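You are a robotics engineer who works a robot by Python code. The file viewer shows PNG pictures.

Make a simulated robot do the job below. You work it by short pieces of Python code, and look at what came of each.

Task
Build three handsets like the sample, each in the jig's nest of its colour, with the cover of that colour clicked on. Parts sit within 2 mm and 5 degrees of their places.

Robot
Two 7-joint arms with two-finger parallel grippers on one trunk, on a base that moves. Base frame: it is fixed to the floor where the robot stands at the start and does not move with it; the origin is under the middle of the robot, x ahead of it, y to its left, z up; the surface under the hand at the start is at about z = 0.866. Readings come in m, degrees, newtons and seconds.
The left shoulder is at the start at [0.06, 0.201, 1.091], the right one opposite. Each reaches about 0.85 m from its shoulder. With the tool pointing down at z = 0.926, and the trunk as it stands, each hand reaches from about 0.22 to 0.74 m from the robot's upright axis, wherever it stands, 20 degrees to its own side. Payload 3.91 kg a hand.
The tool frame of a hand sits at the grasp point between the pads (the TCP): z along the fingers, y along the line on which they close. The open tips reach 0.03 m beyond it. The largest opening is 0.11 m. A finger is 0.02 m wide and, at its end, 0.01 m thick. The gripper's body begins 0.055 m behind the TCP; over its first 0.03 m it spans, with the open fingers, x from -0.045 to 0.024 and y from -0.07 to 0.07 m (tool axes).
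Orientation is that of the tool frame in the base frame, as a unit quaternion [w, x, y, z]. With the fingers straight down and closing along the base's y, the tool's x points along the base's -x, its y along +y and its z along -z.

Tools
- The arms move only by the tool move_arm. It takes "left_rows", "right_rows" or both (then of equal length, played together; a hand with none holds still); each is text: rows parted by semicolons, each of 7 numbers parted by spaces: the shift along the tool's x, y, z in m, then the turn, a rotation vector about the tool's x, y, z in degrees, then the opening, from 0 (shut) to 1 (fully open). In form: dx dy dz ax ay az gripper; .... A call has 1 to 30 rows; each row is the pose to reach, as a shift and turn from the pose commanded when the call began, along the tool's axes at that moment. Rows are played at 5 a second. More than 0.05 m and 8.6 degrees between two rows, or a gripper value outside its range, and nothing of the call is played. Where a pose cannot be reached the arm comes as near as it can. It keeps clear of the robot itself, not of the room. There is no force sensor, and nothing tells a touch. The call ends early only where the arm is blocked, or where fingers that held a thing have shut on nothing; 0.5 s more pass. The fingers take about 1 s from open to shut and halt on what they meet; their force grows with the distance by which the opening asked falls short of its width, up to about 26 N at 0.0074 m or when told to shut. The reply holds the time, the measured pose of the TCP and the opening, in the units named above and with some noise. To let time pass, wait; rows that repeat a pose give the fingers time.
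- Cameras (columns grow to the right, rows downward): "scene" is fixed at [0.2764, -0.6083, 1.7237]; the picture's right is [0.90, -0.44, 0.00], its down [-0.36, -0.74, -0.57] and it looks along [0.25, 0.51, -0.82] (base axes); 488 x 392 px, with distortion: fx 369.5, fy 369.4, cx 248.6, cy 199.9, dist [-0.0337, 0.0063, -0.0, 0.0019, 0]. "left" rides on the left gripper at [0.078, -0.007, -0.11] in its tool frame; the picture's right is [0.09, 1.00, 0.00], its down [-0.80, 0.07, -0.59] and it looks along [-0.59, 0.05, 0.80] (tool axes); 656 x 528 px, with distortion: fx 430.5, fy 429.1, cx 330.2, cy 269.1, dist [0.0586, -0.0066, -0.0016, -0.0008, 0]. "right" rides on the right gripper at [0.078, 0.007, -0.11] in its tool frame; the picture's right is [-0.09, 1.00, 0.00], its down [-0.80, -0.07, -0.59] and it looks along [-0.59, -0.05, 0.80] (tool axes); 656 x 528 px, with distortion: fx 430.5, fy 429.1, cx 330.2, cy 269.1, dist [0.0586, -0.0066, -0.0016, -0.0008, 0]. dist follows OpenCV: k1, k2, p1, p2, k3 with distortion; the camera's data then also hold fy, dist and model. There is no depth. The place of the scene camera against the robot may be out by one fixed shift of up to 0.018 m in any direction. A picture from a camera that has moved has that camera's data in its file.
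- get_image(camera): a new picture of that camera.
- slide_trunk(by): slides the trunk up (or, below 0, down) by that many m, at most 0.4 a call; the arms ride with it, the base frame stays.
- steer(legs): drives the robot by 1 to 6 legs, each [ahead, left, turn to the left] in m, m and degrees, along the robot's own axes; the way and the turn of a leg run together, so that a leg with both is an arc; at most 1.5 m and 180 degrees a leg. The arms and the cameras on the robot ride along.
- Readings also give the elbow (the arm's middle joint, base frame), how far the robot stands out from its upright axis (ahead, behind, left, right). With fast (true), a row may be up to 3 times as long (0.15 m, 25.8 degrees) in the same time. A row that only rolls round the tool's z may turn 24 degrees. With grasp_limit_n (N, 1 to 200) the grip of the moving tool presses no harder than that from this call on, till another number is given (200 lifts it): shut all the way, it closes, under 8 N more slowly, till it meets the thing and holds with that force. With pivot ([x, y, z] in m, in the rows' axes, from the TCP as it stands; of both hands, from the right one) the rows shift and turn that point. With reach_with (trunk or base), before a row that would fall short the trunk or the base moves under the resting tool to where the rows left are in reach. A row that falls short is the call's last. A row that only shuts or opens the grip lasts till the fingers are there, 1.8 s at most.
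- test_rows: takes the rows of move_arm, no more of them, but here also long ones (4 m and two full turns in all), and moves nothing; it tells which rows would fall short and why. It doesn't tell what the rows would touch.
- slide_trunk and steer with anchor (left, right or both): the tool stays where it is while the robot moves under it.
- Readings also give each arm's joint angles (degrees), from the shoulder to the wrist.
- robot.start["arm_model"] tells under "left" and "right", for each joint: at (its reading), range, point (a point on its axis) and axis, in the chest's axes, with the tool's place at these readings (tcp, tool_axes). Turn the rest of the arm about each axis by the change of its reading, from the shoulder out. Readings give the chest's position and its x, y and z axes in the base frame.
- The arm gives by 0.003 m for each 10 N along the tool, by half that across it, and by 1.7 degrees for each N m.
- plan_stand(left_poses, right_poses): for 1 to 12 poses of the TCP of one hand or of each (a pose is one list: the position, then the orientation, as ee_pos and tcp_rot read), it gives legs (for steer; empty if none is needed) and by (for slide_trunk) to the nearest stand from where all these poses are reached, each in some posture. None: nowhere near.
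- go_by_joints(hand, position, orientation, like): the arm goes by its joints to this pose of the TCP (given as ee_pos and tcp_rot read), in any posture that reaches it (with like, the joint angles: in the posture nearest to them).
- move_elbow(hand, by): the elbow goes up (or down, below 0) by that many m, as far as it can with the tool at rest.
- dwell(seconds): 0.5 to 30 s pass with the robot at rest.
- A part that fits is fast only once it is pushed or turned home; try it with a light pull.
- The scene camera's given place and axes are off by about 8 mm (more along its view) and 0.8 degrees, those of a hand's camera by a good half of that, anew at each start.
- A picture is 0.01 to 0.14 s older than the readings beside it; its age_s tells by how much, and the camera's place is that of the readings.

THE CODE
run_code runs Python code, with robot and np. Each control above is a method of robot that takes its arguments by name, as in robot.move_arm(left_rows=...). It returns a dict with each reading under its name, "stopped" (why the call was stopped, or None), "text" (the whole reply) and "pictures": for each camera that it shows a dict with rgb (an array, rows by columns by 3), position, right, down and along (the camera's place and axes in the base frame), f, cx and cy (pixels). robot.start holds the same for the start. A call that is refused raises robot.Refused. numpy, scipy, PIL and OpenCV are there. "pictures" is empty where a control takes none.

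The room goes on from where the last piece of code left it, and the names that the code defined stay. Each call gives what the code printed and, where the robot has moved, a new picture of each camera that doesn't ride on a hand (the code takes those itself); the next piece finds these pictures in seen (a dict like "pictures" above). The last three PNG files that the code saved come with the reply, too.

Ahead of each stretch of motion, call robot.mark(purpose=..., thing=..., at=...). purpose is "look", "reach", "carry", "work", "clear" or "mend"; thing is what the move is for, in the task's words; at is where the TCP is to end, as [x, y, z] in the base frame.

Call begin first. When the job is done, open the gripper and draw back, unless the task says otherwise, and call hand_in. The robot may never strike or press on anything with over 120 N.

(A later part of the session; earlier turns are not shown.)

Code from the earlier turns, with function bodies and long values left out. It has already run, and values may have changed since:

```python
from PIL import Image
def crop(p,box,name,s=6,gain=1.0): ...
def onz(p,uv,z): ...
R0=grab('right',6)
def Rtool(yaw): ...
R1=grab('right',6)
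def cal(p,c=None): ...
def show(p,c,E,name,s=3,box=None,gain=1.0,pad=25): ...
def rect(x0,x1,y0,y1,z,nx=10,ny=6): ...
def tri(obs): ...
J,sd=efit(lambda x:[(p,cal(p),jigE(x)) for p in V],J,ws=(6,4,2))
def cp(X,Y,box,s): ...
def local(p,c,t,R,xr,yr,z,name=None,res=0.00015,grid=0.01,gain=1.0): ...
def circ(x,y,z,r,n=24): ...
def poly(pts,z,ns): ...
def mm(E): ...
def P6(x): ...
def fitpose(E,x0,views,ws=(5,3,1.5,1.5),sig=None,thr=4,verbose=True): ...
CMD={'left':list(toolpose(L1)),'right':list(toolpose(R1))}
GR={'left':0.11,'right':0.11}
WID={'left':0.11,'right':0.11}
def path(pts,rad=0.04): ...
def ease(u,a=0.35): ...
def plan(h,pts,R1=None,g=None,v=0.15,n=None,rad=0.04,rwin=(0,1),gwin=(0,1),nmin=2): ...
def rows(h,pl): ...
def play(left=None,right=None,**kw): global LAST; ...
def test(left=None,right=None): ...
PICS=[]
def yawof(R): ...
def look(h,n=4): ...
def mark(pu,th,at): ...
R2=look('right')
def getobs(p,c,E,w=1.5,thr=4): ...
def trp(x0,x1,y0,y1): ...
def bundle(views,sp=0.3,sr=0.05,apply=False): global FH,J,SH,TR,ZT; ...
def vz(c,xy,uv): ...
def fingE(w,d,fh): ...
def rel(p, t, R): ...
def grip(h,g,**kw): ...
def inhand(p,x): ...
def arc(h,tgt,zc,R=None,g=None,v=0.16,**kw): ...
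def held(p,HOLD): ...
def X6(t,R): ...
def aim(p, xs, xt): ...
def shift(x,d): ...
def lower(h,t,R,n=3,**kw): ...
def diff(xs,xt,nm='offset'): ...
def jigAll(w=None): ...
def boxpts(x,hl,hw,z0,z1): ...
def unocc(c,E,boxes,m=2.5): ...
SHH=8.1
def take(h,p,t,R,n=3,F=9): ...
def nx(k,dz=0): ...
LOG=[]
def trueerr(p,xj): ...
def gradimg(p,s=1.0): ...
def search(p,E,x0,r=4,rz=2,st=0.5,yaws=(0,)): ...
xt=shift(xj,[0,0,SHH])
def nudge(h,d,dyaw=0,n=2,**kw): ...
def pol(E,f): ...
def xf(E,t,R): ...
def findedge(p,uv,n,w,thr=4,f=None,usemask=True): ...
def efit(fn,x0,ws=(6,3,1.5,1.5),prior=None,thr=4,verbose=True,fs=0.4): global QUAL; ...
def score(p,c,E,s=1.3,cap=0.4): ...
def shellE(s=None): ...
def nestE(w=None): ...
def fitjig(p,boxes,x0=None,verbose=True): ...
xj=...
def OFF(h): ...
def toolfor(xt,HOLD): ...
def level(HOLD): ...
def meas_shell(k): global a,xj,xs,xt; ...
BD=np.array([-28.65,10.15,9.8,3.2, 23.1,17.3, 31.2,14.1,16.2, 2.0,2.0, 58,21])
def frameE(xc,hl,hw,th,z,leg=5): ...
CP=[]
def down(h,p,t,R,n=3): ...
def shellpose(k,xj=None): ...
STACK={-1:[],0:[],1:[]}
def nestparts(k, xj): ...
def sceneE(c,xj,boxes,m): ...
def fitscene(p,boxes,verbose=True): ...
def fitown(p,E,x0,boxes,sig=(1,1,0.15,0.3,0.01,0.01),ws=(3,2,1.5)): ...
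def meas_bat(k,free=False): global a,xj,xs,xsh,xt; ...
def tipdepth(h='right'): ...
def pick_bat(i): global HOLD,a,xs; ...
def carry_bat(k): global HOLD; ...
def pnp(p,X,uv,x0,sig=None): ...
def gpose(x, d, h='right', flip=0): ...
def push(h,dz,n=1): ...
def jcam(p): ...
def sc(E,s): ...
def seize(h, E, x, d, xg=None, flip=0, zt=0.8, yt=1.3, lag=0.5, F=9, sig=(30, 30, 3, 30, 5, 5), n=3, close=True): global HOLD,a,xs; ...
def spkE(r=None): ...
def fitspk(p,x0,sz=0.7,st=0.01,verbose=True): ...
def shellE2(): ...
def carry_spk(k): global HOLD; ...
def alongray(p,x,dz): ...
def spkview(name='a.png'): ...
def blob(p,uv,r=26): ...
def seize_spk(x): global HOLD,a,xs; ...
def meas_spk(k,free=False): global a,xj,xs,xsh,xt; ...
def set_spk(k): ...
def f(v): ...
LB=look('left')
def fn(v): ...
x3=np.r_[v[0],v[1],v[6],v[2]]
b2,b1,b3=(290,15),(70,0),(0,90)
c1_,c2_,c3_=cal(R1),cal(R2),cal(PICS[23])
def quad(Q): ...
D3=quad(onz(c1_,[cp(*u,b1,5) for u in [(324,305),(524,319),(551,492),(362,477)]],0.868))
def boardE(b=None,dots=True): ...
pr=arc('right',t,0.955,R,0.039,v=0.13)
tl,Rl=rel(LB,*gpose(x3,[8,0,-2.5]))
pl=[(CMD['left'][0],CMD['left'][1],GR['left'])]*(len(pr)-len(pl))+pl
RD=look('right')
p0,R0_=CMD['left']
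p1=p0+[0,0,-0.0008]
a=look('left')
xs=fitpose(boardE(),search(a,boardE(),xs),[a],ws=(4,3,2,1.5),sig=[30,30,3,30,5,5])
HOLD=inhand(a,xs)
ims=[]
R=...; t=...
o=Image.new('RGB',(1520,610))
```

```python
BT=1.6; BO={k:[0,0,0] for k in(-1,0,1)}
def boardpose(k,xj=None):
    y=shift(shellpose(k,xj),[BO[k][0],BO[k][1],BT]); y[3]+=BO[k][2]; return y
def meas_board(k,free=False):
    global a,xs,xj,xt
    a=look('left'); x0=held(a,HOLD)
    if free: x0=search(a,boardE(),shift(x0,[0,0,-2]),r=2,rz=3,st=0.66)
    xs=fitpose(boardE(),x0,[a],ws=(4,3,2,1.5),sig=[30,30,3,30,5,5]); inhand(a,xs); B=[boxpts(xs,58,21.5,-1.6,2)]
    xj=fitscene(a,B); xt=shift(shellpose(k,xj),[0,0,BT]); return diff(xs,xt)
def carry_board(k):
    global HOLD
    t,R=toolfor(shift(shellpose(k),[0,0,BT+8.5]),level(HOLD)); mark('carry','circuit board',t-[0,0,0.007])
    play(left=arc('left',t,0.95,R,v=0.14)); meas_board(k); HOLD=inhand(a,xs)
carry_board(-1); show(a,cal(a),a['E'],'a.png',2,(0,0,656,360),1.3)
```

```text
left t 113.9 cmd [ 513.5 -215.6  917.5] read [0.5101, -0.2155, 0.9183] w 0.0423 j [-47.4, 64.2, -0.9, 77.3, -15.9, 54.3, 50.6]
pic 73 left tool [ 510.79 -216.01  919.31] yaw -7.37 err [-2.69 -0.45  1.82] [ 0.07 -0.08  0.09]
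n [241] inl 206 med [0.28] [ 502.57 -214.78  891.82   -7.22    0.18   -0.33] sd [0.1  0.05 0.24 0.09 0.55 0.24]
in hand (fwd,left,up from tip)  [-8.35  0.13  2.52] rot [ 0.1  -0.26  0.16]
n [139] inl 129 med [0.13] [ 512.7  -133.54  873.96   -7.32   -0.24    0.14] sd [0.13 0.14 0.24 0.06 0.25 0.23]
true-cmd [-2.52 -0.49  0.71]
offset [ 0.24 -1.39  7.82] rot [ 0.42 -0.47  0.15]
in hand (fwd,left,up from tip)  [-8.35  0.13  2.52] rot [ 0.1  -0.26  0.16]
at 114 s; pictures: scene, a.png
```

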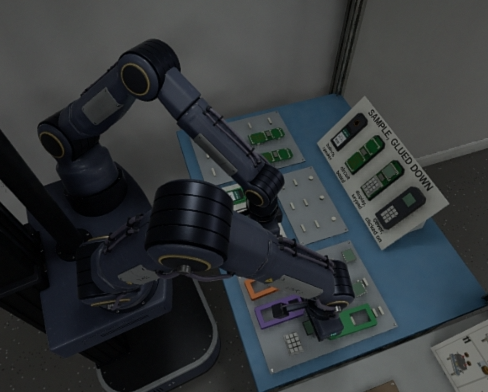

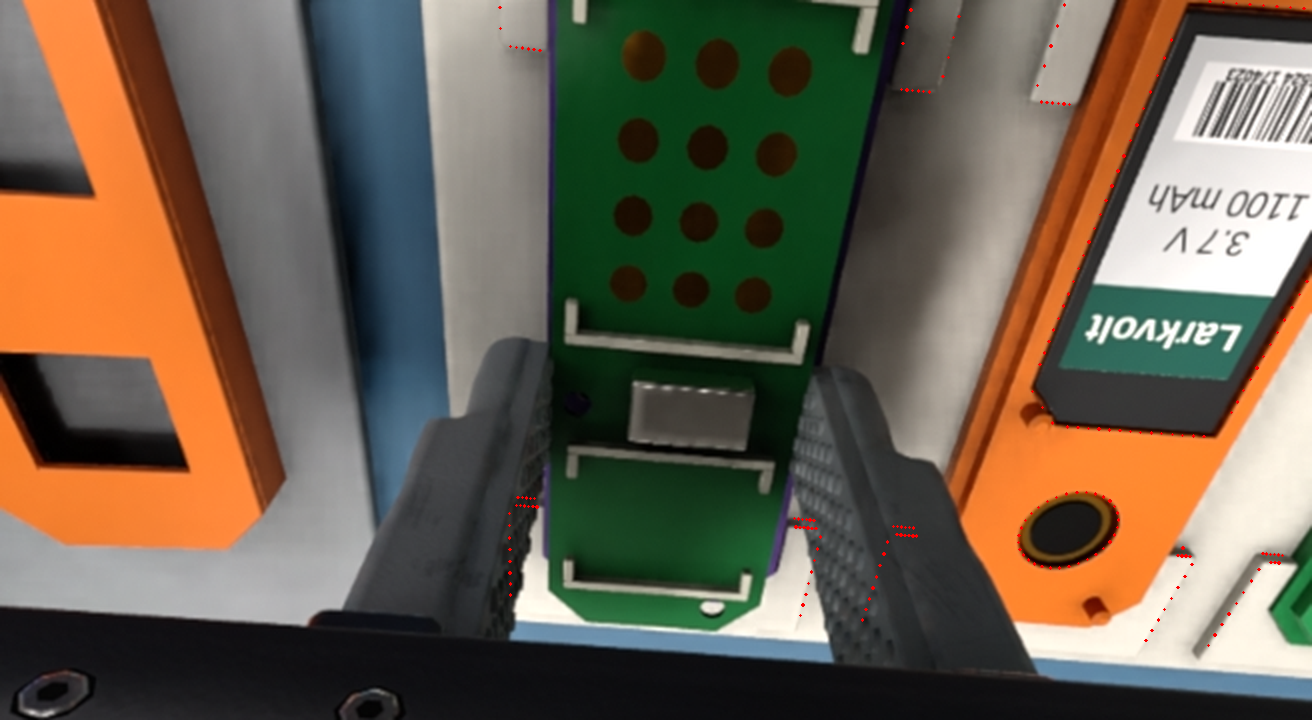

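```python
def lower(h,t,R,n=3,fr=0.25,**kw):
    p0=CMD[h][0]; zmid=p0[2]+(t[2]-p0[2])*fr
    return play(**{h:plan(h,[[t[0],t[1],zmid],t],R,n=n,rwin=(0,0.5),rad=abs(t[2]-p0[2])*fr)},**kw)
t,R=aim(a,xs[:4],shift(xt,[0,0,tipdepth('left')-BT-0.2])[:4])
lower('left',t,R,4,0.12)
d,r=meas_board(-1); crop(a,(230,130,450,330),'a.png',5,2.2)
```

```text
left t 114.9 cmd [ 513.4 -214.2  911.6] read [0.5118, -0.2136, 0.9132] w 0.0423 j [-47.1, 64.4, -1.0, 78.1, -16.0, 53.2, 50.5]
pic 74 left tool [ 511.25 -213.19  912.92] yaw -7.37 err [-2.16  1.    1.34] [ 0.03 -0.16  0.24]
n [241] inl 204 med [0.25] [ 503.07 -212.    885.41   -7.21    0.21   -0.44] sd [0.1  0.05 0.24 0.08 0.55 0.24]
in hand (fwd,left,up from tip)  [-8.34  0.11  2.51] rot [ 0.17 -0.28  0.16]
n [137] inl 121 med [0.15] [ 513.03 -133.51  873.24   -7.32   -0.16    0.08] sd [0.11 0.11 0.18 0.07 0.23 0.23]
true-cmd [-2.25  1.    1.06]
offset [0.09 1.4  2.25] rot [ 0.37 -0.52  0.16]
at 115 s; pictures: scene, a.png
```

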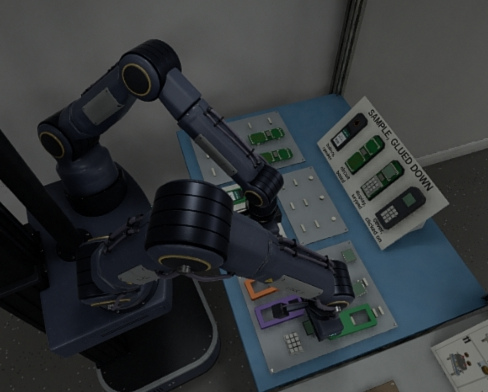

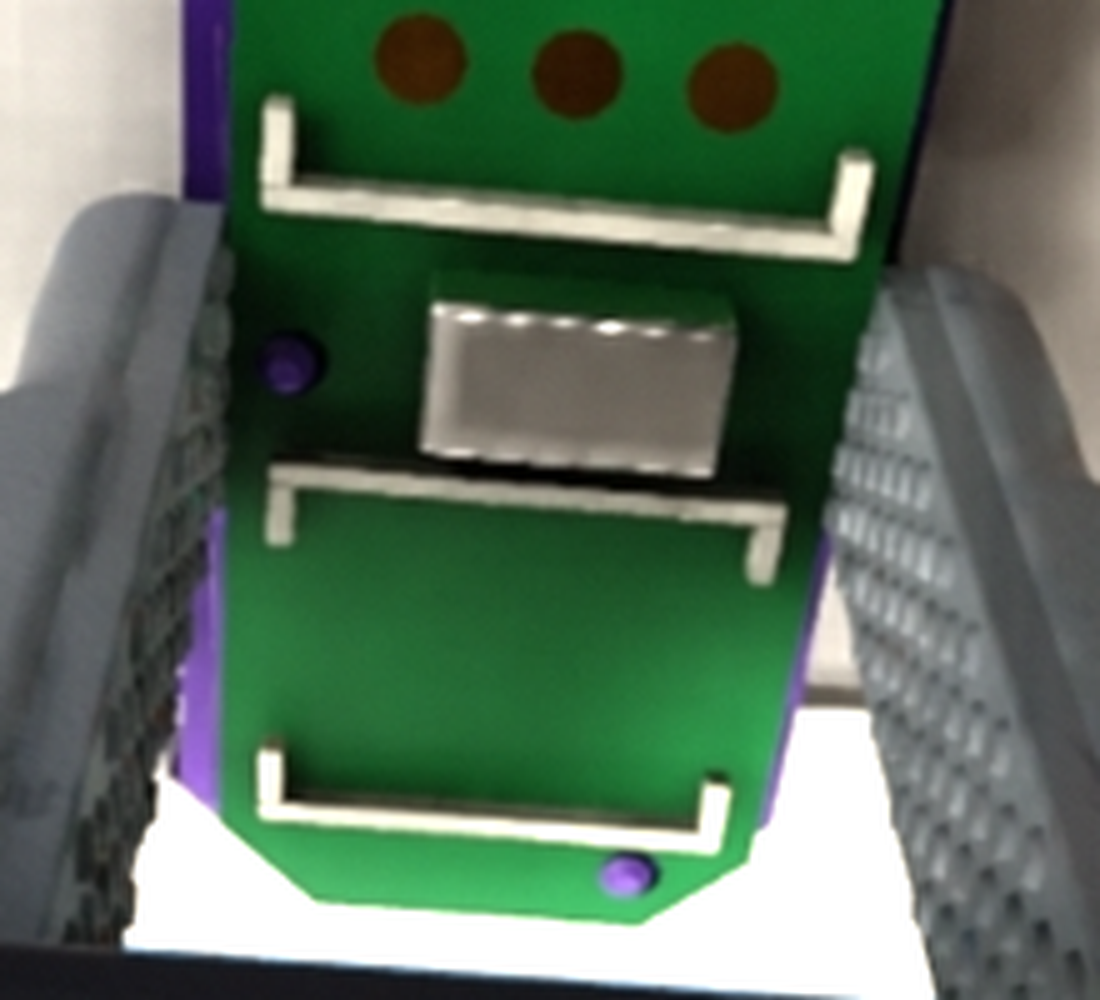

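```python
def jrel(x,xj,k):
    t,R=P6(x); tj,Rj_=P6(xj); d=Rj_.T@(t-tj)*1e3; return np.array([d[0],d[1]-80*k,x[3]-xj[3]])
BJ={}
def boardpose(k,xj=None):
    xj=np.r_[J[:4],0,0] if xj is None else xj; y=shift(xj,[BJ[k][0],80*k+BJ[k][1],SHH+BT]); y[3]+=BJ[k][2]; return y
def release_board(k):
    mark('clear','circuit board',CMD['left'][0]+[0,0,0.04]); grip('left',0.053)
    d,r=meas_board(k,True); crop(a,(200,0,480,330),'a.png',3,2.0); assert abs(d[2])<0.8 and abs(r[1])<0.8
    BJ[k]=jrel(xs,xj,k); STACK[k].append('board'); print(BJ)
def pick_board(i):
    global a
    x=CP[i].copy(); x[2]=874.5; t,R=gpose(x,[8,0,13]); mark('reach','circuit board',t-[0,0,0.015])
    play(left=arc('left',t,0.95,R,0.053,v=0.14))
    a=look('left'); x=fitpose(boardE(),search(a,boardE(),x),[a],ws=(4,3,2,1.5),sig=[30,30,3,30]); inhand(a,x); assert QUAL>150
    crop(a,(0,0,656,360),'b.png',2,1.6)
    seize('left',boardE(),x,[8,0,-1.9],lag=0.9,zt=0.7)
    assert abs(WID['left']-0.0424)<0.001
release_board(-1); pick_board(1)
```

```text
left t 115.7 cmd [ 513.4 -214.2  911.6] read [0.5126, -0.2127, 0.9115] w 0.0536 j [-47.0, 64.5, -1.0, 78.0, -16.0, 53.2, 50.4]
pic 75 left tool [ 511.41 -212.22  911.96] yaw -7.48 err [-1.99  1.97  0.37] [ 0.04 -0.04  0.13]
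n [240] inl 205 med [0.27] [ 502.49 -212.3   882.92   -7.39   -0.     -0.19] sd [0.1  0.05 0.25 0.09 0.57 0.25]
in hand (fwd,left,up from tip)  [-8.85 -1.26  0.97] rot [-0.05 -0.15  0.09]
n [146] inl 138 med [0.18] [ 512.41 -133.76  873.69   -7.42   -0.22    0.27] sd [0.13 0.13 0.23 0.06 0.14 0.18]
true-cmd [-1.46  2.2  -0.41]
offset [ 0.24  1.36 -0.78] rot [ 0.22 -0.46  0.08]
{-1: array([0.26377045, 0.80777733, 0.02848704])}
left t 119.3 cmd [711.5 117.9 916.3] read [0.7086, 0.1213, 0.9167] w 0.0536 j [-7.6, 56.3, -4.7, 67.2, -18.6, 59.7, 7.8]
pic 76 left tool [708.72 120.47 917.11] yaw -6.95 err [-2.83  2.56  0.81] [-0.13  0.07  0.21]
n [240] inl 236 med [0.08] [700.93 120.11 874.5   -7.24] sd [0.06 0.04 0.17 0.08]
in hand (fwd,left,up from tip)  [ -7.64  -1.19 -12.62] rot [ 0.14 -0.06 -0.29]
left t 120.2 cmd [711.7 116.5 900.9] read [0.7091, 0.1198, 0.9015] w 0.0536 j [-7.3, 57.9, -4.8, 67.2, -18.8, 58.2, 7.6]
pic 77 left tool [709.8  118.32 901.87] yaw -7.53 err [-1.89  1.77  0.98] [-0.14  0.24 -0.08]
n [244] inl 235 med [0.08] [701.78 119.95 874.42  -7.33  -0.15  -0.07] sd [0.08 0.04 0.19 0.08 0.52 0.21]
in hand (fwd,left,up from tip)  [-8.1   0.58  2.52] rot [-0.12 -0.24  0.2 ]
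tip error (tool axes) [ 0.09  0.6  -0.66]
left t 121.8 cmd [711.7 116.5 900.9] read [0.71, 0.1187, 0.9024] w 0.0423 j [-7.3, 57.9, -4.8, 67.1, -18.8, 58.2, 7.6]
pic 78 left tool [709.93 117.41 902.51] yaw -7.40 err [-1.76  0.86  1.61] [-0.2   0.07  0.06]
n [241] inl 237 med [0.07] [701.49 118.68 874.58  -7.62  -0.26  -0.02] sd [0.08 0.04 0.2  0.08 0.52 0.21]
in hand (fwd,left,up from tip)  [-8.54  0.2   2.08] rot [-0.19 -0.01 -0.22]
at 122 s; pictures: scene, a.png, b.png
```

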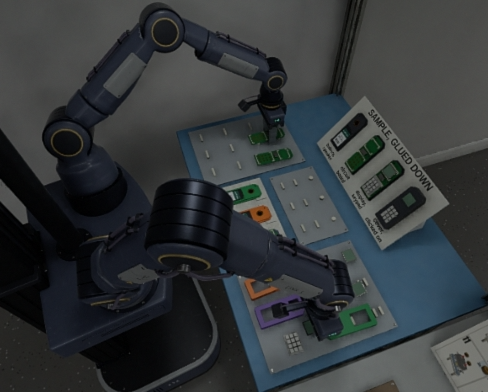

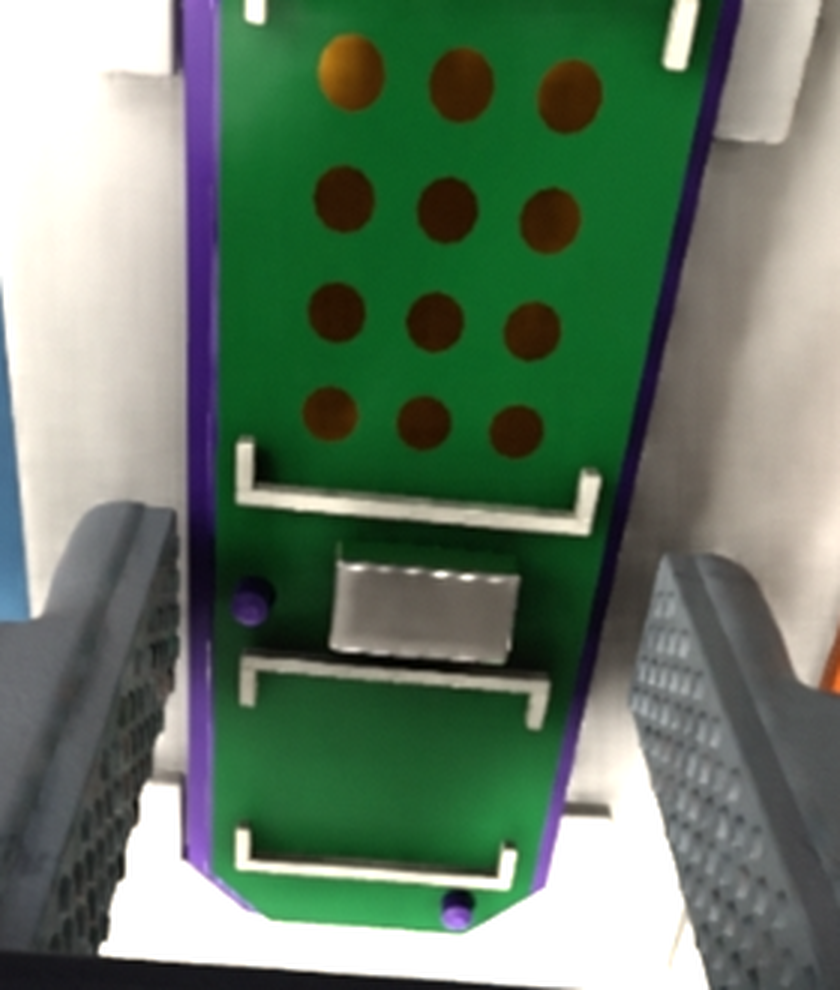

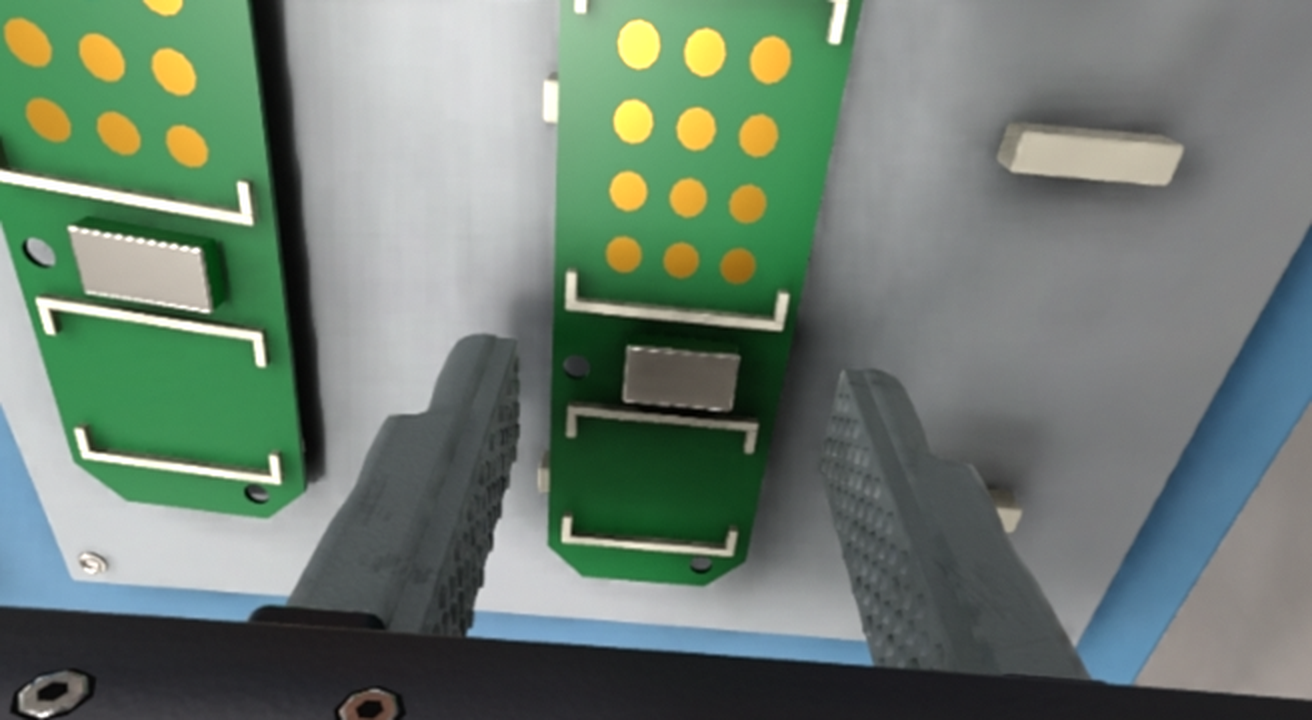

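```python
MEAN={'left':np.array([-2.2,1.1,1.2]),'right':np.array([-2.35,0.75,2.2])}
def blend(h,t,w=0.5):
    e=LOG[-1][2]; d=w*(MEAN[h]-e)/1e3; d[2]=0; return t-d
def set_board(k):
    t,R=aim(a,xs[:4],shift(xt,[0,0,tipdepth('left')-BT-0.3])[:4])
    lower('left',blend('left',t),R,4,0.12)
    d,r=meas_board(k); crop(a,(230,130,450,330),'c.png',4,2.2); return d,r
carry_board(0); d,r=set_board(0)
```

```text
left t 124.9 cmd [ 523.1 -135.2  918.1] read [0.5205, -0.1353, 0.9187] w 0.0423 j [-41.0, 56.0, -2.5, 90.0, -17.7, 48.4, 46.0]
pic 79 left tool [ 521.78 -135.32  918.16] yaw -6.92 err [-1.31 -0.07  0.07] [-0.05  0.25  0.01]
n [241] inl 227 med [0.2] [ 513.21 -134.12  890.23   -7.11   -0.23    0.19] sd [0.09 0.05 0.23 0.08 0.54 0.23]
in hand (fwd,left,up from tip)  [-8.53  0.2   2.03] rot [-0.15 -0.05 -0.19]
n [328] inl 303 med [0.16] [ 513.63 -134.31  873.54   -7.51   -0.06    0.3 ] sd [0.05 0.05 0.06 0.04 0.07 0.1 ]
true-cmd [-2.23  0.85 -0.26]
offset [ 0.22 -0.18  6.98] rot [-0.17 -0.11  0.28]
in hand (fwd,left,up from tip)  [-8.53  0.2   2.03] rot [-0.15 -0.05 -0.19]
left t 126.0 cmd [ 522.8 -135.2  912.4] read [0.5205, -0.1336, 0.9134] w 0.0423 j [-40.9, 56.5, -2.6, 90.3, -17.9, 47.5, 46.0]
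pic 80 left tool [ 520.89 -133.61  913.64] yaw -6.76 err [-1.94  1.6   1.19] [-0.    0.19  0.45]
n [241] inl 223 med [0.2] [ 512.34 -132.42  885.7    -6.96   -0.17    0.14] sd [0.09 0.05 0.23 0.08 0.55 0.23]
in hand (fwd,left,up from tip)  [-8.53  0.18  2.03] rot [-0.15 -0.05 -0.2 ]
n [327] inl 303 med [0.16] [ 513.09 -133.38  874.07   -7.32    0.04    0.29] sd [0.05 0.05 0.06 0.04 0.07 0.1 ]
true-cmd [-2.29  1.63  0.33]
offset [-0.17  0.56  1.92] rot [-0.22 -0.15  0.24]
at 126 s; pictures: scene, c.png
```

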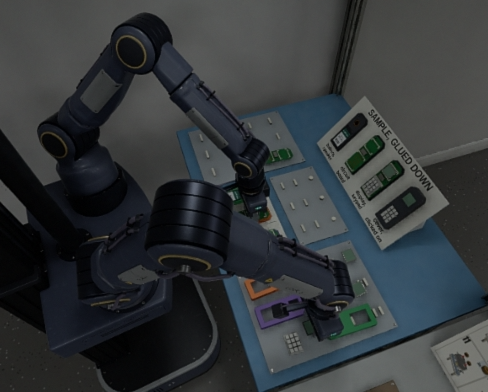

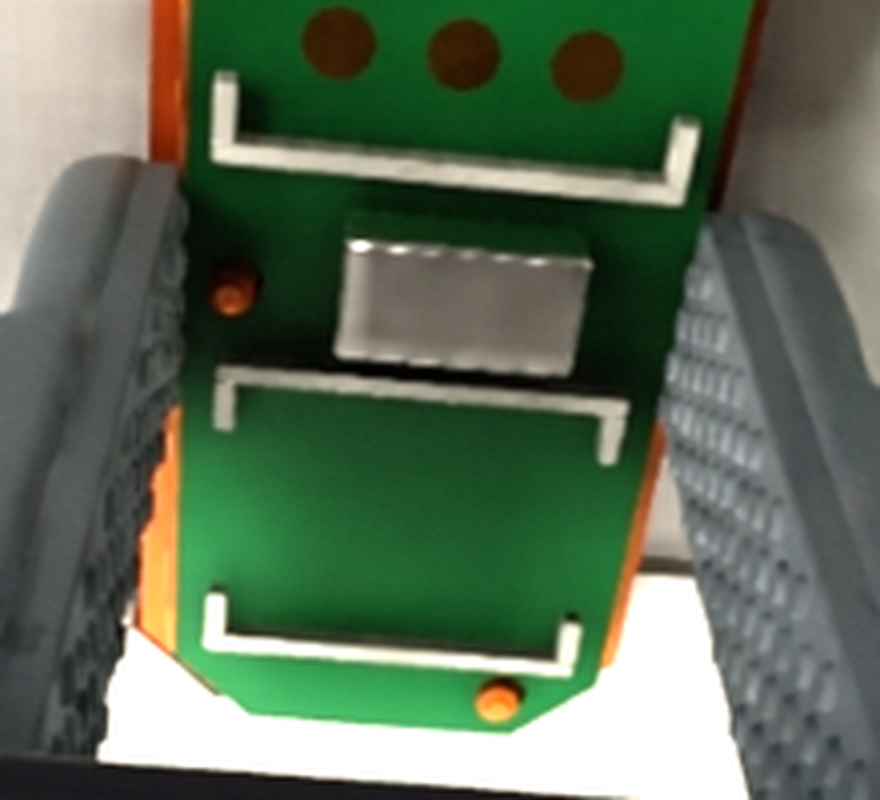

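```python
release_board(0); pick_board(0); carry_board(1); d,r=set_board(1)
```

```text
left t 126.8 cmd [ 522.8 -135.2  912.4] read [0.52, -0.1347, 0.9128] w 0.0533 j [-40.8, 56.7, -2.5, 90.2, -18.0, 47.6, 45.7]
pic 81 left tool [ 520.37 -134.46  912.97] yaw -7.42 err [-2.47  0.74  0.52] [ 0.07  0.24 -0.21]
n [241] inl 227 med [0.21] [ 511.91 -133.13  883.74   -7.56   -0.11   -0.08] sd [0.09 0.05 0.23 0.08 0.56 0.24]
in hand (fwd,left,up from tip)  [-8.43  0.21  0.73] rot [-0.15 -0.33 -0.15]
n [323] inl 294 med [0.17] [ 512.42 -133.56  874.32   -7.49    0.02    0.3 ] sd [0.05 0.05 0.06 0.04 0.07 0.1 ]
true-cmd [-2.15  0.97 -0.59]
offset [ 0.14  0.07 -0.29] rot [-0.12 -0.38 -0.19]
{-1: array([0.26377045, 0.80777733, 0.02848704]), 0: array([-0.61015332,  0.36855615, -0.07177348])}
left t 129.5 cmd [691.8  30.2 916.3] read [0.6888, 0.0336, 0.9167] w 0.0533 j [-15.8, 58.6, -3.1, 68.9, -19.6, 59.1, 14.3]
pic 82 left tool [690.61  34.11 917.29] yaw -10.79 err [-1.17  3.88  0.99] [0.   0.15 0.02]
n [238] inl 234 med [0.06] [681.61  33.74 874.41 -10.6 ] sd [0.06 0.04 0.17 0.08]
in hand (fwd,left,up from tip)  [ -8.66  -2.03 -12.91] rot [ 0.02 -0.15  0.19]
left t 130.5 cmd [690.6  28.4 900.6] read [0.6887, 0.0297, 0.9008] w 0.0533 j [-15.7, 60.1, -3.3, 69.2, -19.7, 57.3, 14.8]
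pic 83 left tool [688.63  28.71 902.02] yaw -10.79 err [-2.02  0.32  1.41] [-0.09  0.29 -0.17]
n [242] inl 231 med [0.08] [680.53  32.03 874.31 -10.61  -0.17  -0.03] sd [0.08 0.04 0.2  0.08 0.52 0.21]
in hand (fwd,left,up from tip)  [-8.52  1.8   2.27] rot [-0.05 -0.15  0.19]
tip error (tool axes) [ 0.52  1.83 -0.39]
left t 131.2 cmd [690.5  30.3 901. ] read [0.6886, 0.0325, 0.9007] w 0.0533 j [-15.5, 59.7, -3.4, 69.7, -19.7, 57.2, 14.6]
pic 84 left tool [687.74  33.01 901.73] yaw -10.88 err [-2.73  2.73  0.72] [-0.03  0.28 -0.26]
n [247] inl 237 med [0.08] [680.38  33.82 873.59 -10.66  -0.12  -0.04] sd [0.08 0.04 0.2  0.08 0.52 0.21]
in hand (fwd,left,up from tip)  [-7.32 -0.57  1.84] rot [-0.06 -0.17  0.22]
tip error (tool axes) [-0.69 -0.54  0.03]
left t 132.6 cmd [690.5  30.3 901. ] read [0.6878, 0.0323, 0.9021] w 0.0426 j [-15.6, 59.8, -3.4, 69.7, -19.8, 57.0, 14.7]
pic 85 left tool [687.97  31.36 902.12] yaw -10.79 err [-2.5   1.08  1.11] [ 0.03  0.06 -0.17]
n [247] inl 238 med [0.09] [680.9   32.88 874.05 -10.6   -0.09  -0.04] sd [0.08 0.04 0.19 0.08 0.52 0.2 ]
in hand (fwd,left,up from tip)  [-7.27  0.15  1.94] rot [-0.14  0.04  0.18]
left t 134.9 cmd [532.3 -56.8 918.2] read [0.529, -0.054, 0.9194] w 0.0426 j [-34.4, 48.8, -5.1, 99.3, -19.3, 44.3, 38.7]
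pic 86 left tool [529.4  -55.19 919.62] yaw -7.31 err [-2.92  1.58  1.39] [0.19 0.12 0.03]
n [247] inl 233 med [0.13] [522.16 -54.03 891.52  -7.13   0.01   0.13] sd [0.08 0.05 0.2  0.08 0.53 0.22]
in hand (fwd,left,up from tip)  [-7.26  0.15  1.88] rot [-0.16 -0.02  0.18]
n [248] inl 232 med [0.12] [ 512.71 -133.82  873.57   -7.2     0.3    -0.04] sd [0.07 0.09 0.15 0.06 0.16 0.15]
true-cmd [-2.54  2.2   0.56]
offset [-0.37  1.11  7.83] rot [-0.28  0.17 -0.04]
in hand (fwd,left,up from tip)  [-7.26  0.15  1.88] rot [-0.16 -0.02  0.18]
left t 135.9 cmd [532.4 -57.3 911.6] read [0.53, -0.0556, 0.9127] w 0.0426 j [-34.3, 49.7, -5.2, 99.3, -19.4, 43.3, 38.8]
pic 87 left tool [530.4  -56.96 913.63] yaw -7.32 err [-1.99  0.37  2.05] [ 0.05  0.12 -0.01]
n [247] inl 233 med [0.13] [523.16 -55.87 885.53  -7.14  -0.1    0.09] sd [0.08 0.05 0.2  0.08 0.53 0.22]
in hand (fwd,left,up from tip)  [-7.26  0.14  1.88] rot [-0.14 -0.03  0.18]
n [247] inl 230 med [0.13] [ 512.97 -135.13  873.92   -7.23    0.2     0.01] sd [0.06 0.07 0.11 0.06 0.17 0.15]
true-cmd [-1.96  2.21  1.04]
offset [0.38 0.62 1.64] rot [-0.3   0.08 -0.02]
at 136 s; pictures: scene, a.png, b.png, c.png
```

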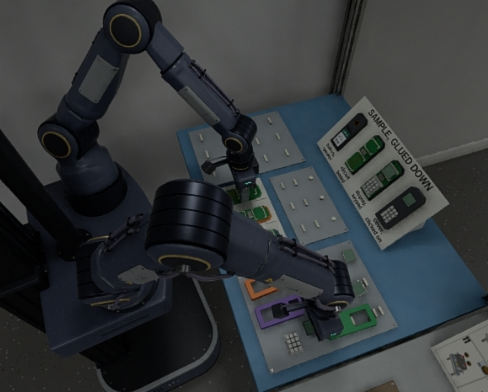

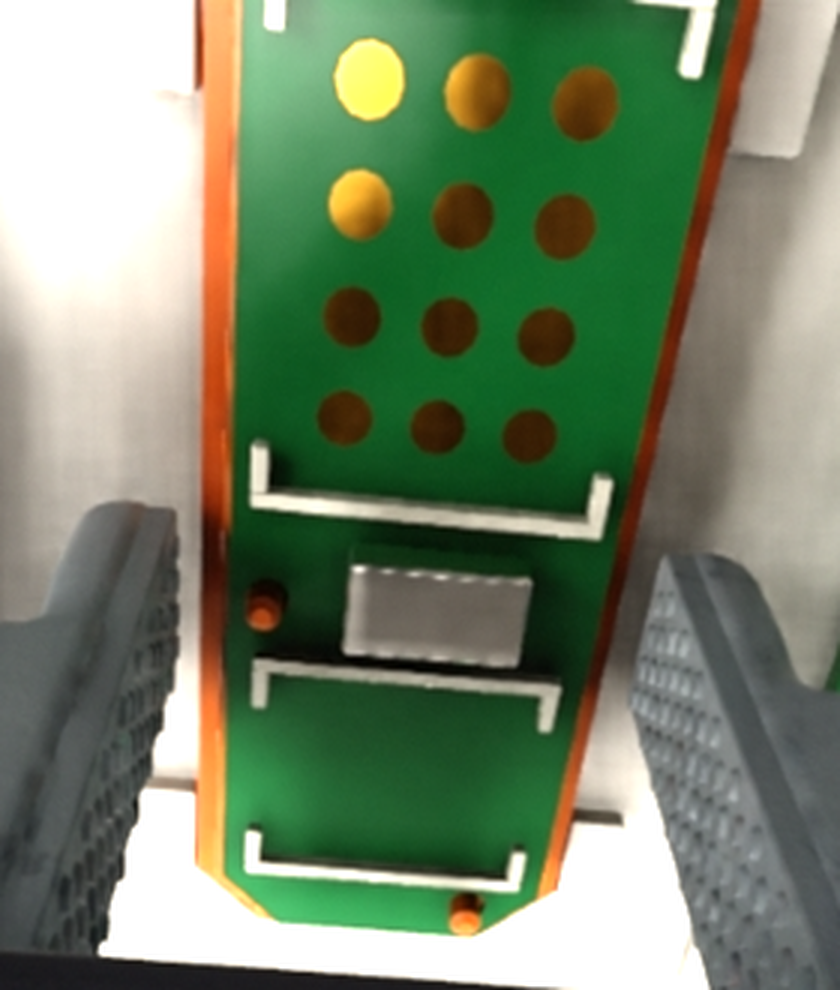

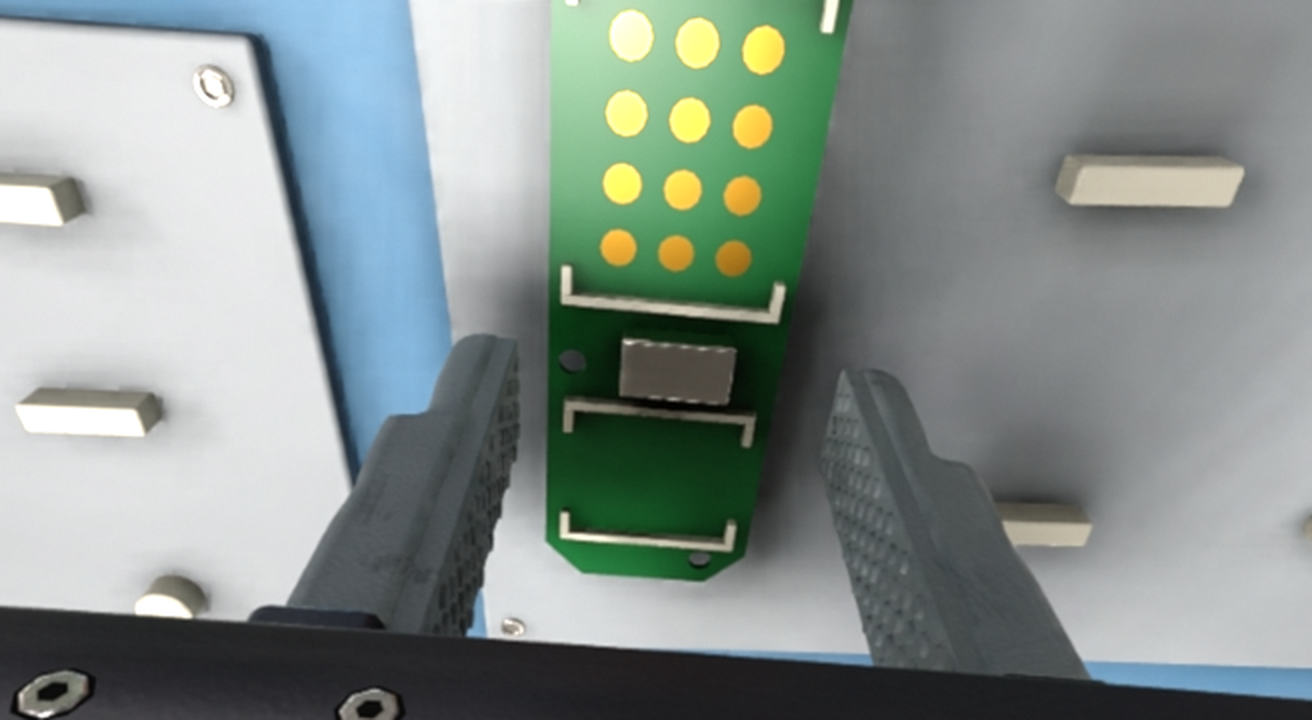

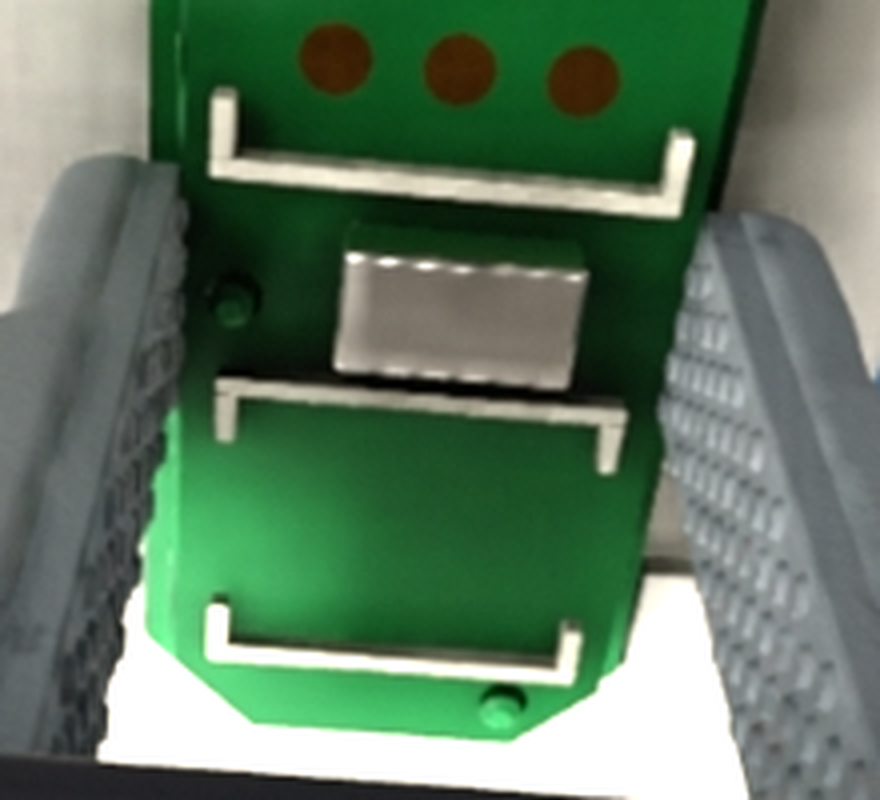

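```python
release_board(1)
RD=look('right')
DS=np.array([11.9,14.0])
def dispE(d=None):
    d=DS if d is None else d; return mm(pol(rect(-d[0],d[0],-d[1],d[1],0,16,18),0))
def chroma(p):
    if 'cp' not in p:
        q={k:v for k,v in p.items() if k not in('sq','g1.0','g1.3')}; f=p['rgbf']; g=(f[...,1]-(f[...,0]+f[...,2])/2); q['rgbf']=np.repeat(np.clip(60+g*4,0,255)[...,None],3,2); p['cp']=q
    return p['cp']
c=cal(RD); D3=quad(onz(c,np.array([(586,315),(733,302),(737,415),(603,426)])/2-0.5,0.868))
vs=[RD,R1]
def fn(x): return [(chroma(q),cal(q),xf(pol(dispE(x[4:6]),1),*P6(np.r_[x[:3]+x[6+3*i:9+3*i],x[3]]))) for i,q in enumerate(vs)]
x,sd=efit(fn,np.r_[D3[:4],DS,np.zeros(6)],(5,3,2,1.5),lambda x:np.r_[x[6:]/2.5,(x[2]-868)*3]); print(x.round(2),sd.round(2))
xd=np.r_[x[:3]+x[6:9],x[3]]; t,R=P6(xd); print(R.T@(c['position']-t)*1e3)
local(RD,c,t,R,(-0.025,0.025),(-0.025,0.045),0,'b.png',res=0.00005,grid=0.005,gain=1.6)
```

```text
left t 136.5 cmd [532.4 -57.3 911.6] read [0.5284, -0.0552, 0.9121] w 0.0536 j [-34.4, 49.7, -5.2, 99.5, -19.5, 43.1, 39.0]
pic 88 left tool [528.8  -56.21 913.08] yaw -7.31 err [-3.59  1.13  1.5 ] [ 0.18  0.23 -0.  ]
n [251] inl 239 med [0.13] [522.08 -54.84 883.8   -7.14  -0.14   0.03] sd [0.08 0.04 0.2  0.08 0.54 0.22]
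in hand (fwd,left,up from tip)  [-6.7   0.42  0.69] rot [-0.29 -0.22  0.17]
n [265] inl 245 med [0.11] [ 512.72 -134.17  874.14   -7.22    0.06    0.2 ] sd [0.05 0.06 0.11 0.06 0.12 0.12]
true-cmd [-3.43  1.93  0.46]
offset [-0.46  0.57 -0.13] rot [-0.2  -0.16 -0.03]
{-1: array([0.26377045, 0.80777733, 0.02848704]), 0: array([-0.61015332,  0.36855615, -0.07177348]), 1: array([-0.71391216, -0.1151325 ,  0.08087002])}
pic 89 right tool [ 515.4  -457.73  918.62] yaw -8.05 err [-0.88 -0.3   0.82] [ 0.19  0.09 -0.11]
[ 514.6 -457.6  868.    -7.9    0.     0. ] size 24.26 28.2
n [68, 68] inl 136 med [0.09, 0.1] [ 514.22 -457.43  868.01   -8.26   12.02   14.09   -0.24   -0.35    0.88    0.23    0.36   -0.53] [1.84 1.83 0.33 0.41 0.12 0.13 1.79 1.81 1.44 1.79 1.81 2.26]
[-73.88974717   4.3059525  159.11746189]
at 137 s; pictures: scene, a.png, b.png
```

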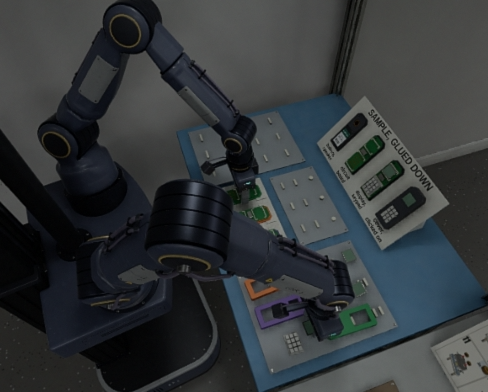

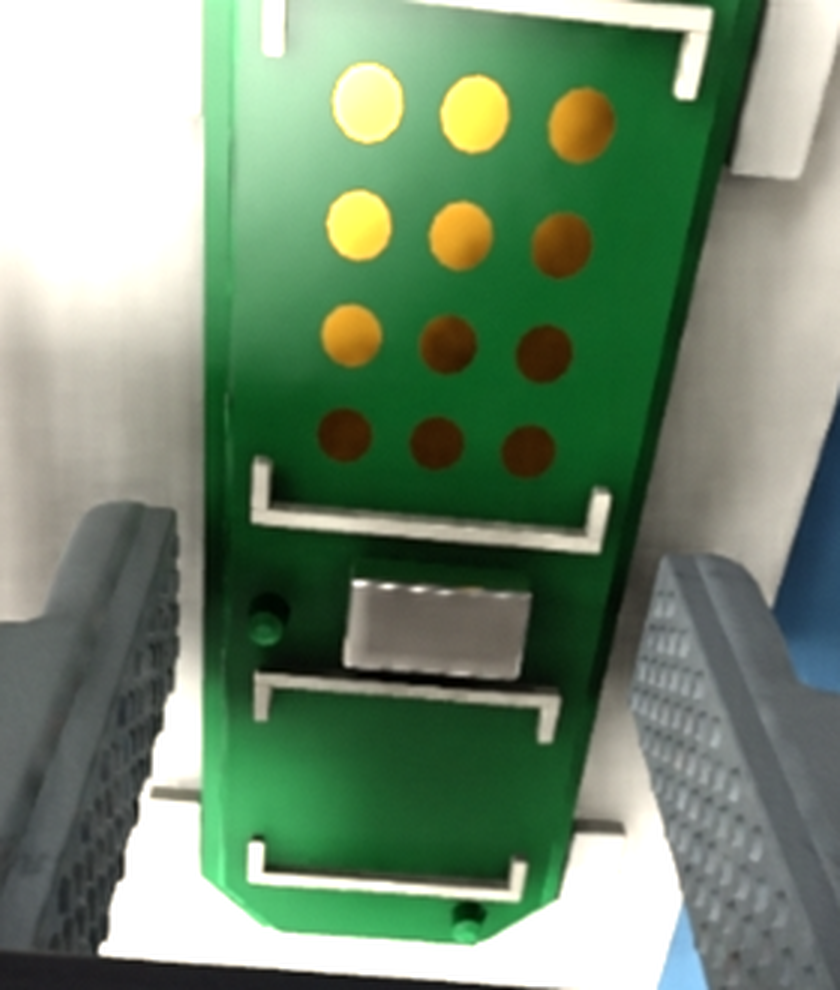

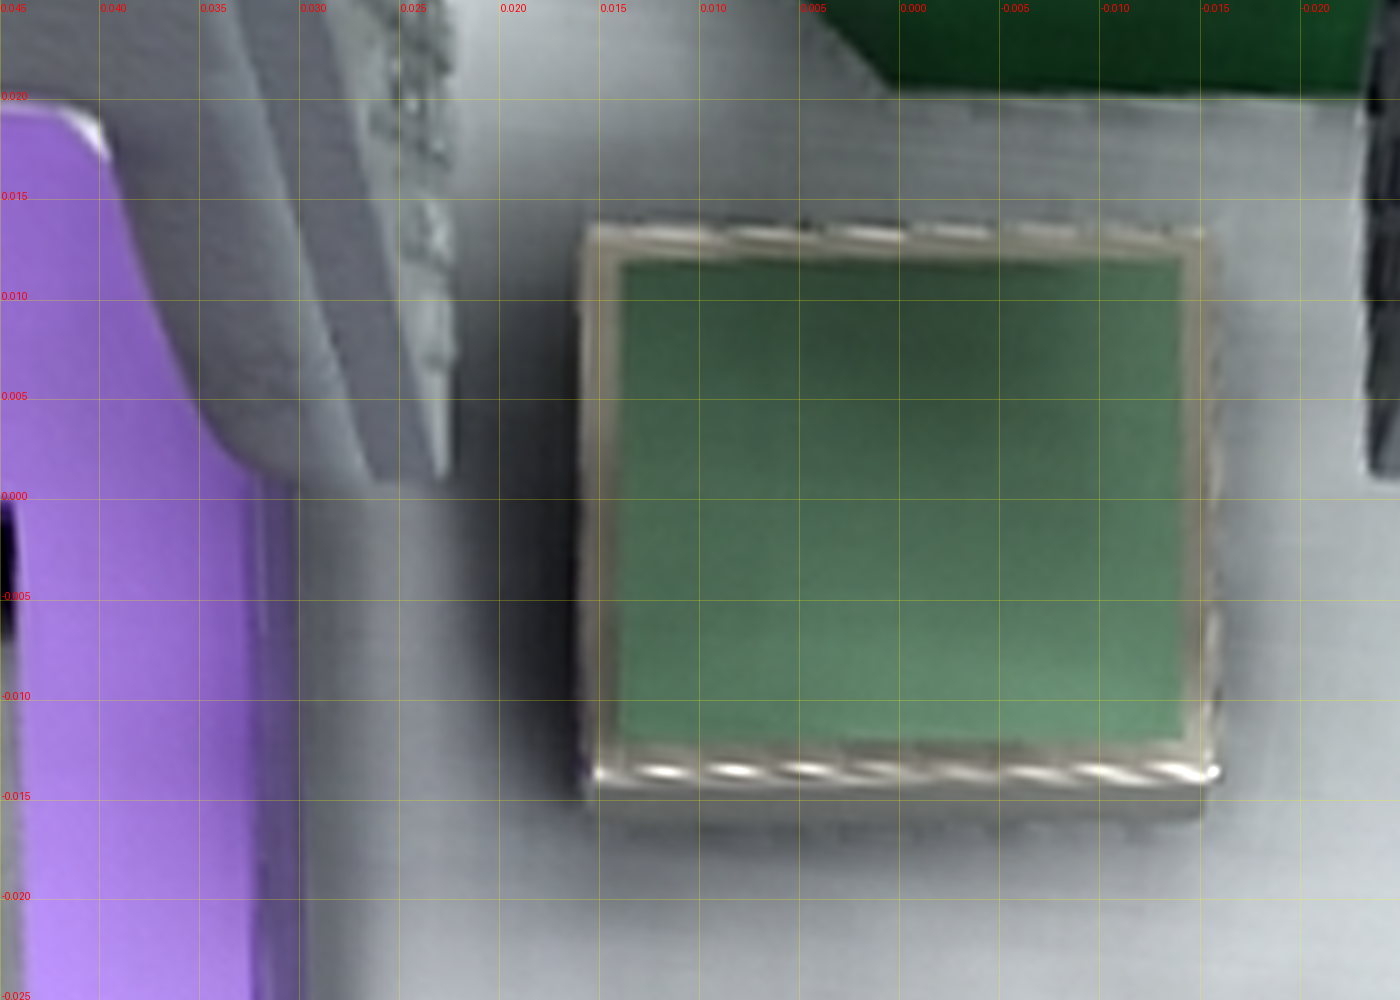

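```python
DS=np.array([12.0,14.0]); DE=pol(dispE(),1)
_look=look
def fitdisp(p,x0,sig=(30,30,3,30,0.05,0.05),srch=True,rz=1):
    q=chroma(p); x0=np.r_[x0,0,0][:6]
    if srch: x0=search(q,DE,x0,r=3,rz=0,st=0.75)
    return fitpose(DE,x0,[q],ws=(5,3,2,1.5),sig=sig)
xd=fitdisp(RD,xd); inhand(RD,xd)
tr,Rr=rel(RD,*gpose(xd,[0,-0.8,-2.3])); p0=CMD['right'][0]
pl=arc('left',[0.50,0.21,1.04],0.99,Rtool(J[3]),0.08,v=0.15)
pr=plan('right',[[tr[0],tr[1],p0[2]-0.005],tr],Rr,n=5,rwin=(0,0.5),rad=0.005)
pr=[(CMD['right'][0],CMD['right'][1],GR['right'])]*(len(pl)-len(pr))+pr
mark('reach','display',tr)
play(pl,pr)
a=look('right'); xs=fitdisp(a,xd); HOLD=inhand(a,xs); crop(a,(150,50,560,340),'a.png',3,1.4)
```

```text
n [68] inl 68 med [0.11] [ 513.66 -457.72  869.6    -8.28    0.      0.  ] sd [0.3  0.1  0.65 0.46 0.05 0.05]
in hand (fwd,left,up from tip)  [ -1.63  -0.38 -19.02] rot [-0.17 -0.11 -0.23]
left t 140.1 cmd [ 502.4  209.  1038.8] read [0.5, 0.2107, 1.0389] w 0.0802 j [-10.5, 11.7, -10.8, 111.5, -20.9, 58.6, 3.7]
right t 140.1 cmd [ 514.4 -458.2  896.5] read [0.5126, -0.4583, 0.8994] w 0.0392 j [16.9, 30.0, -17.4, 103.1, -13.6, 37.9, -13.3]
pic 90 right tool [ 512.1  -457.7   899.34] yaw -8.03 err [-2.32  0.5   2.86] [ 0.16 -0.23  0.15]
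n [68] inl 68 med [0.11] [ 513.62 -456.79  870.8    -8.1    -0.      0.  ] sd [0.3  0.09 0.54 0.44 0.05 0.05]
in hand (fwd,left,up from tip)  [1.22 1.1  1.46] rot [-0.02  0.32 -0.07]
at 140 s; pictures: scene, a.png
```

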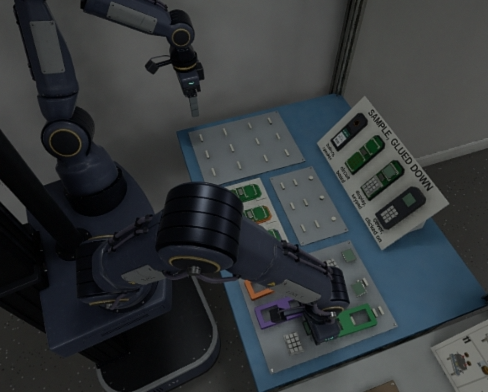

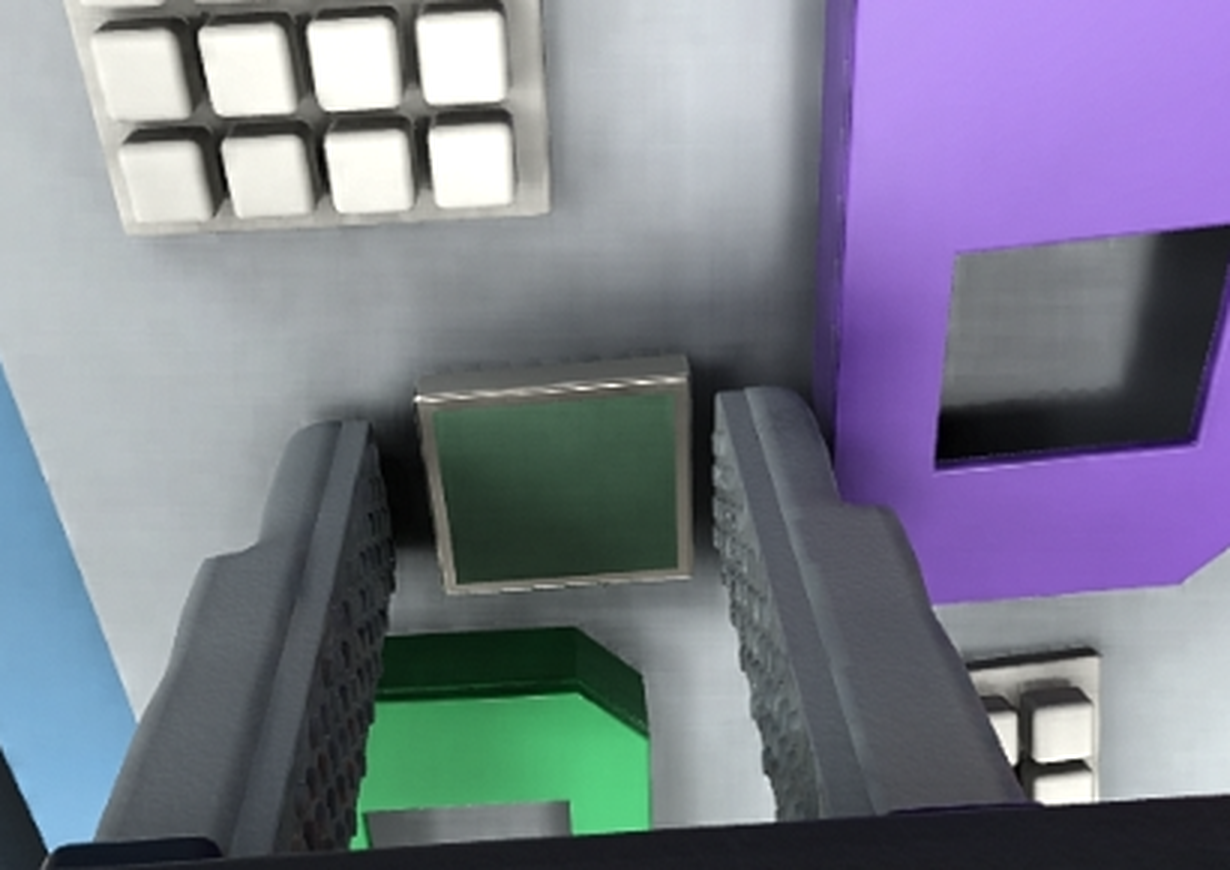

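```python
grip('right',0,grasp_limit_n=9)
a=look('right'); xs=fitdisp(a,held(a,HOLD)); HOLD=inhand(a,xs)
local(a,cal(a),*P6(xs),(-0.022,0.022),(-0.03,0.03),0,'b.png',res=0.00005,grid=0.005,gain=1.6)
```

```text
right t 141.4 cmd [ 514.4 -458.2  896.5] read [0.5125, -0.4579, 0.8998] w 0.0317 j [16.8, 30.0, -17.4, 103.0, -13.5, 38.3, -13.3]
pic 91 right tool [ 512.13 -457.58  898.22] yaw -7.94 err [-2.3   0.62  1.74] [0.27 0.13 0.23]
n [52] inl 52 med [0.09] [ 513.39 -457.83  869.5    -8.08    0.06    0.38] sd [0.47 0.1  0.86 0.51 0.05 0.05]
in hand (fwd,left,up from tip)  [ 1.31 -0.11  1.28] rot [-0.02  0.32 -0.14]
at 141 s; pictures: scene, b.png
```

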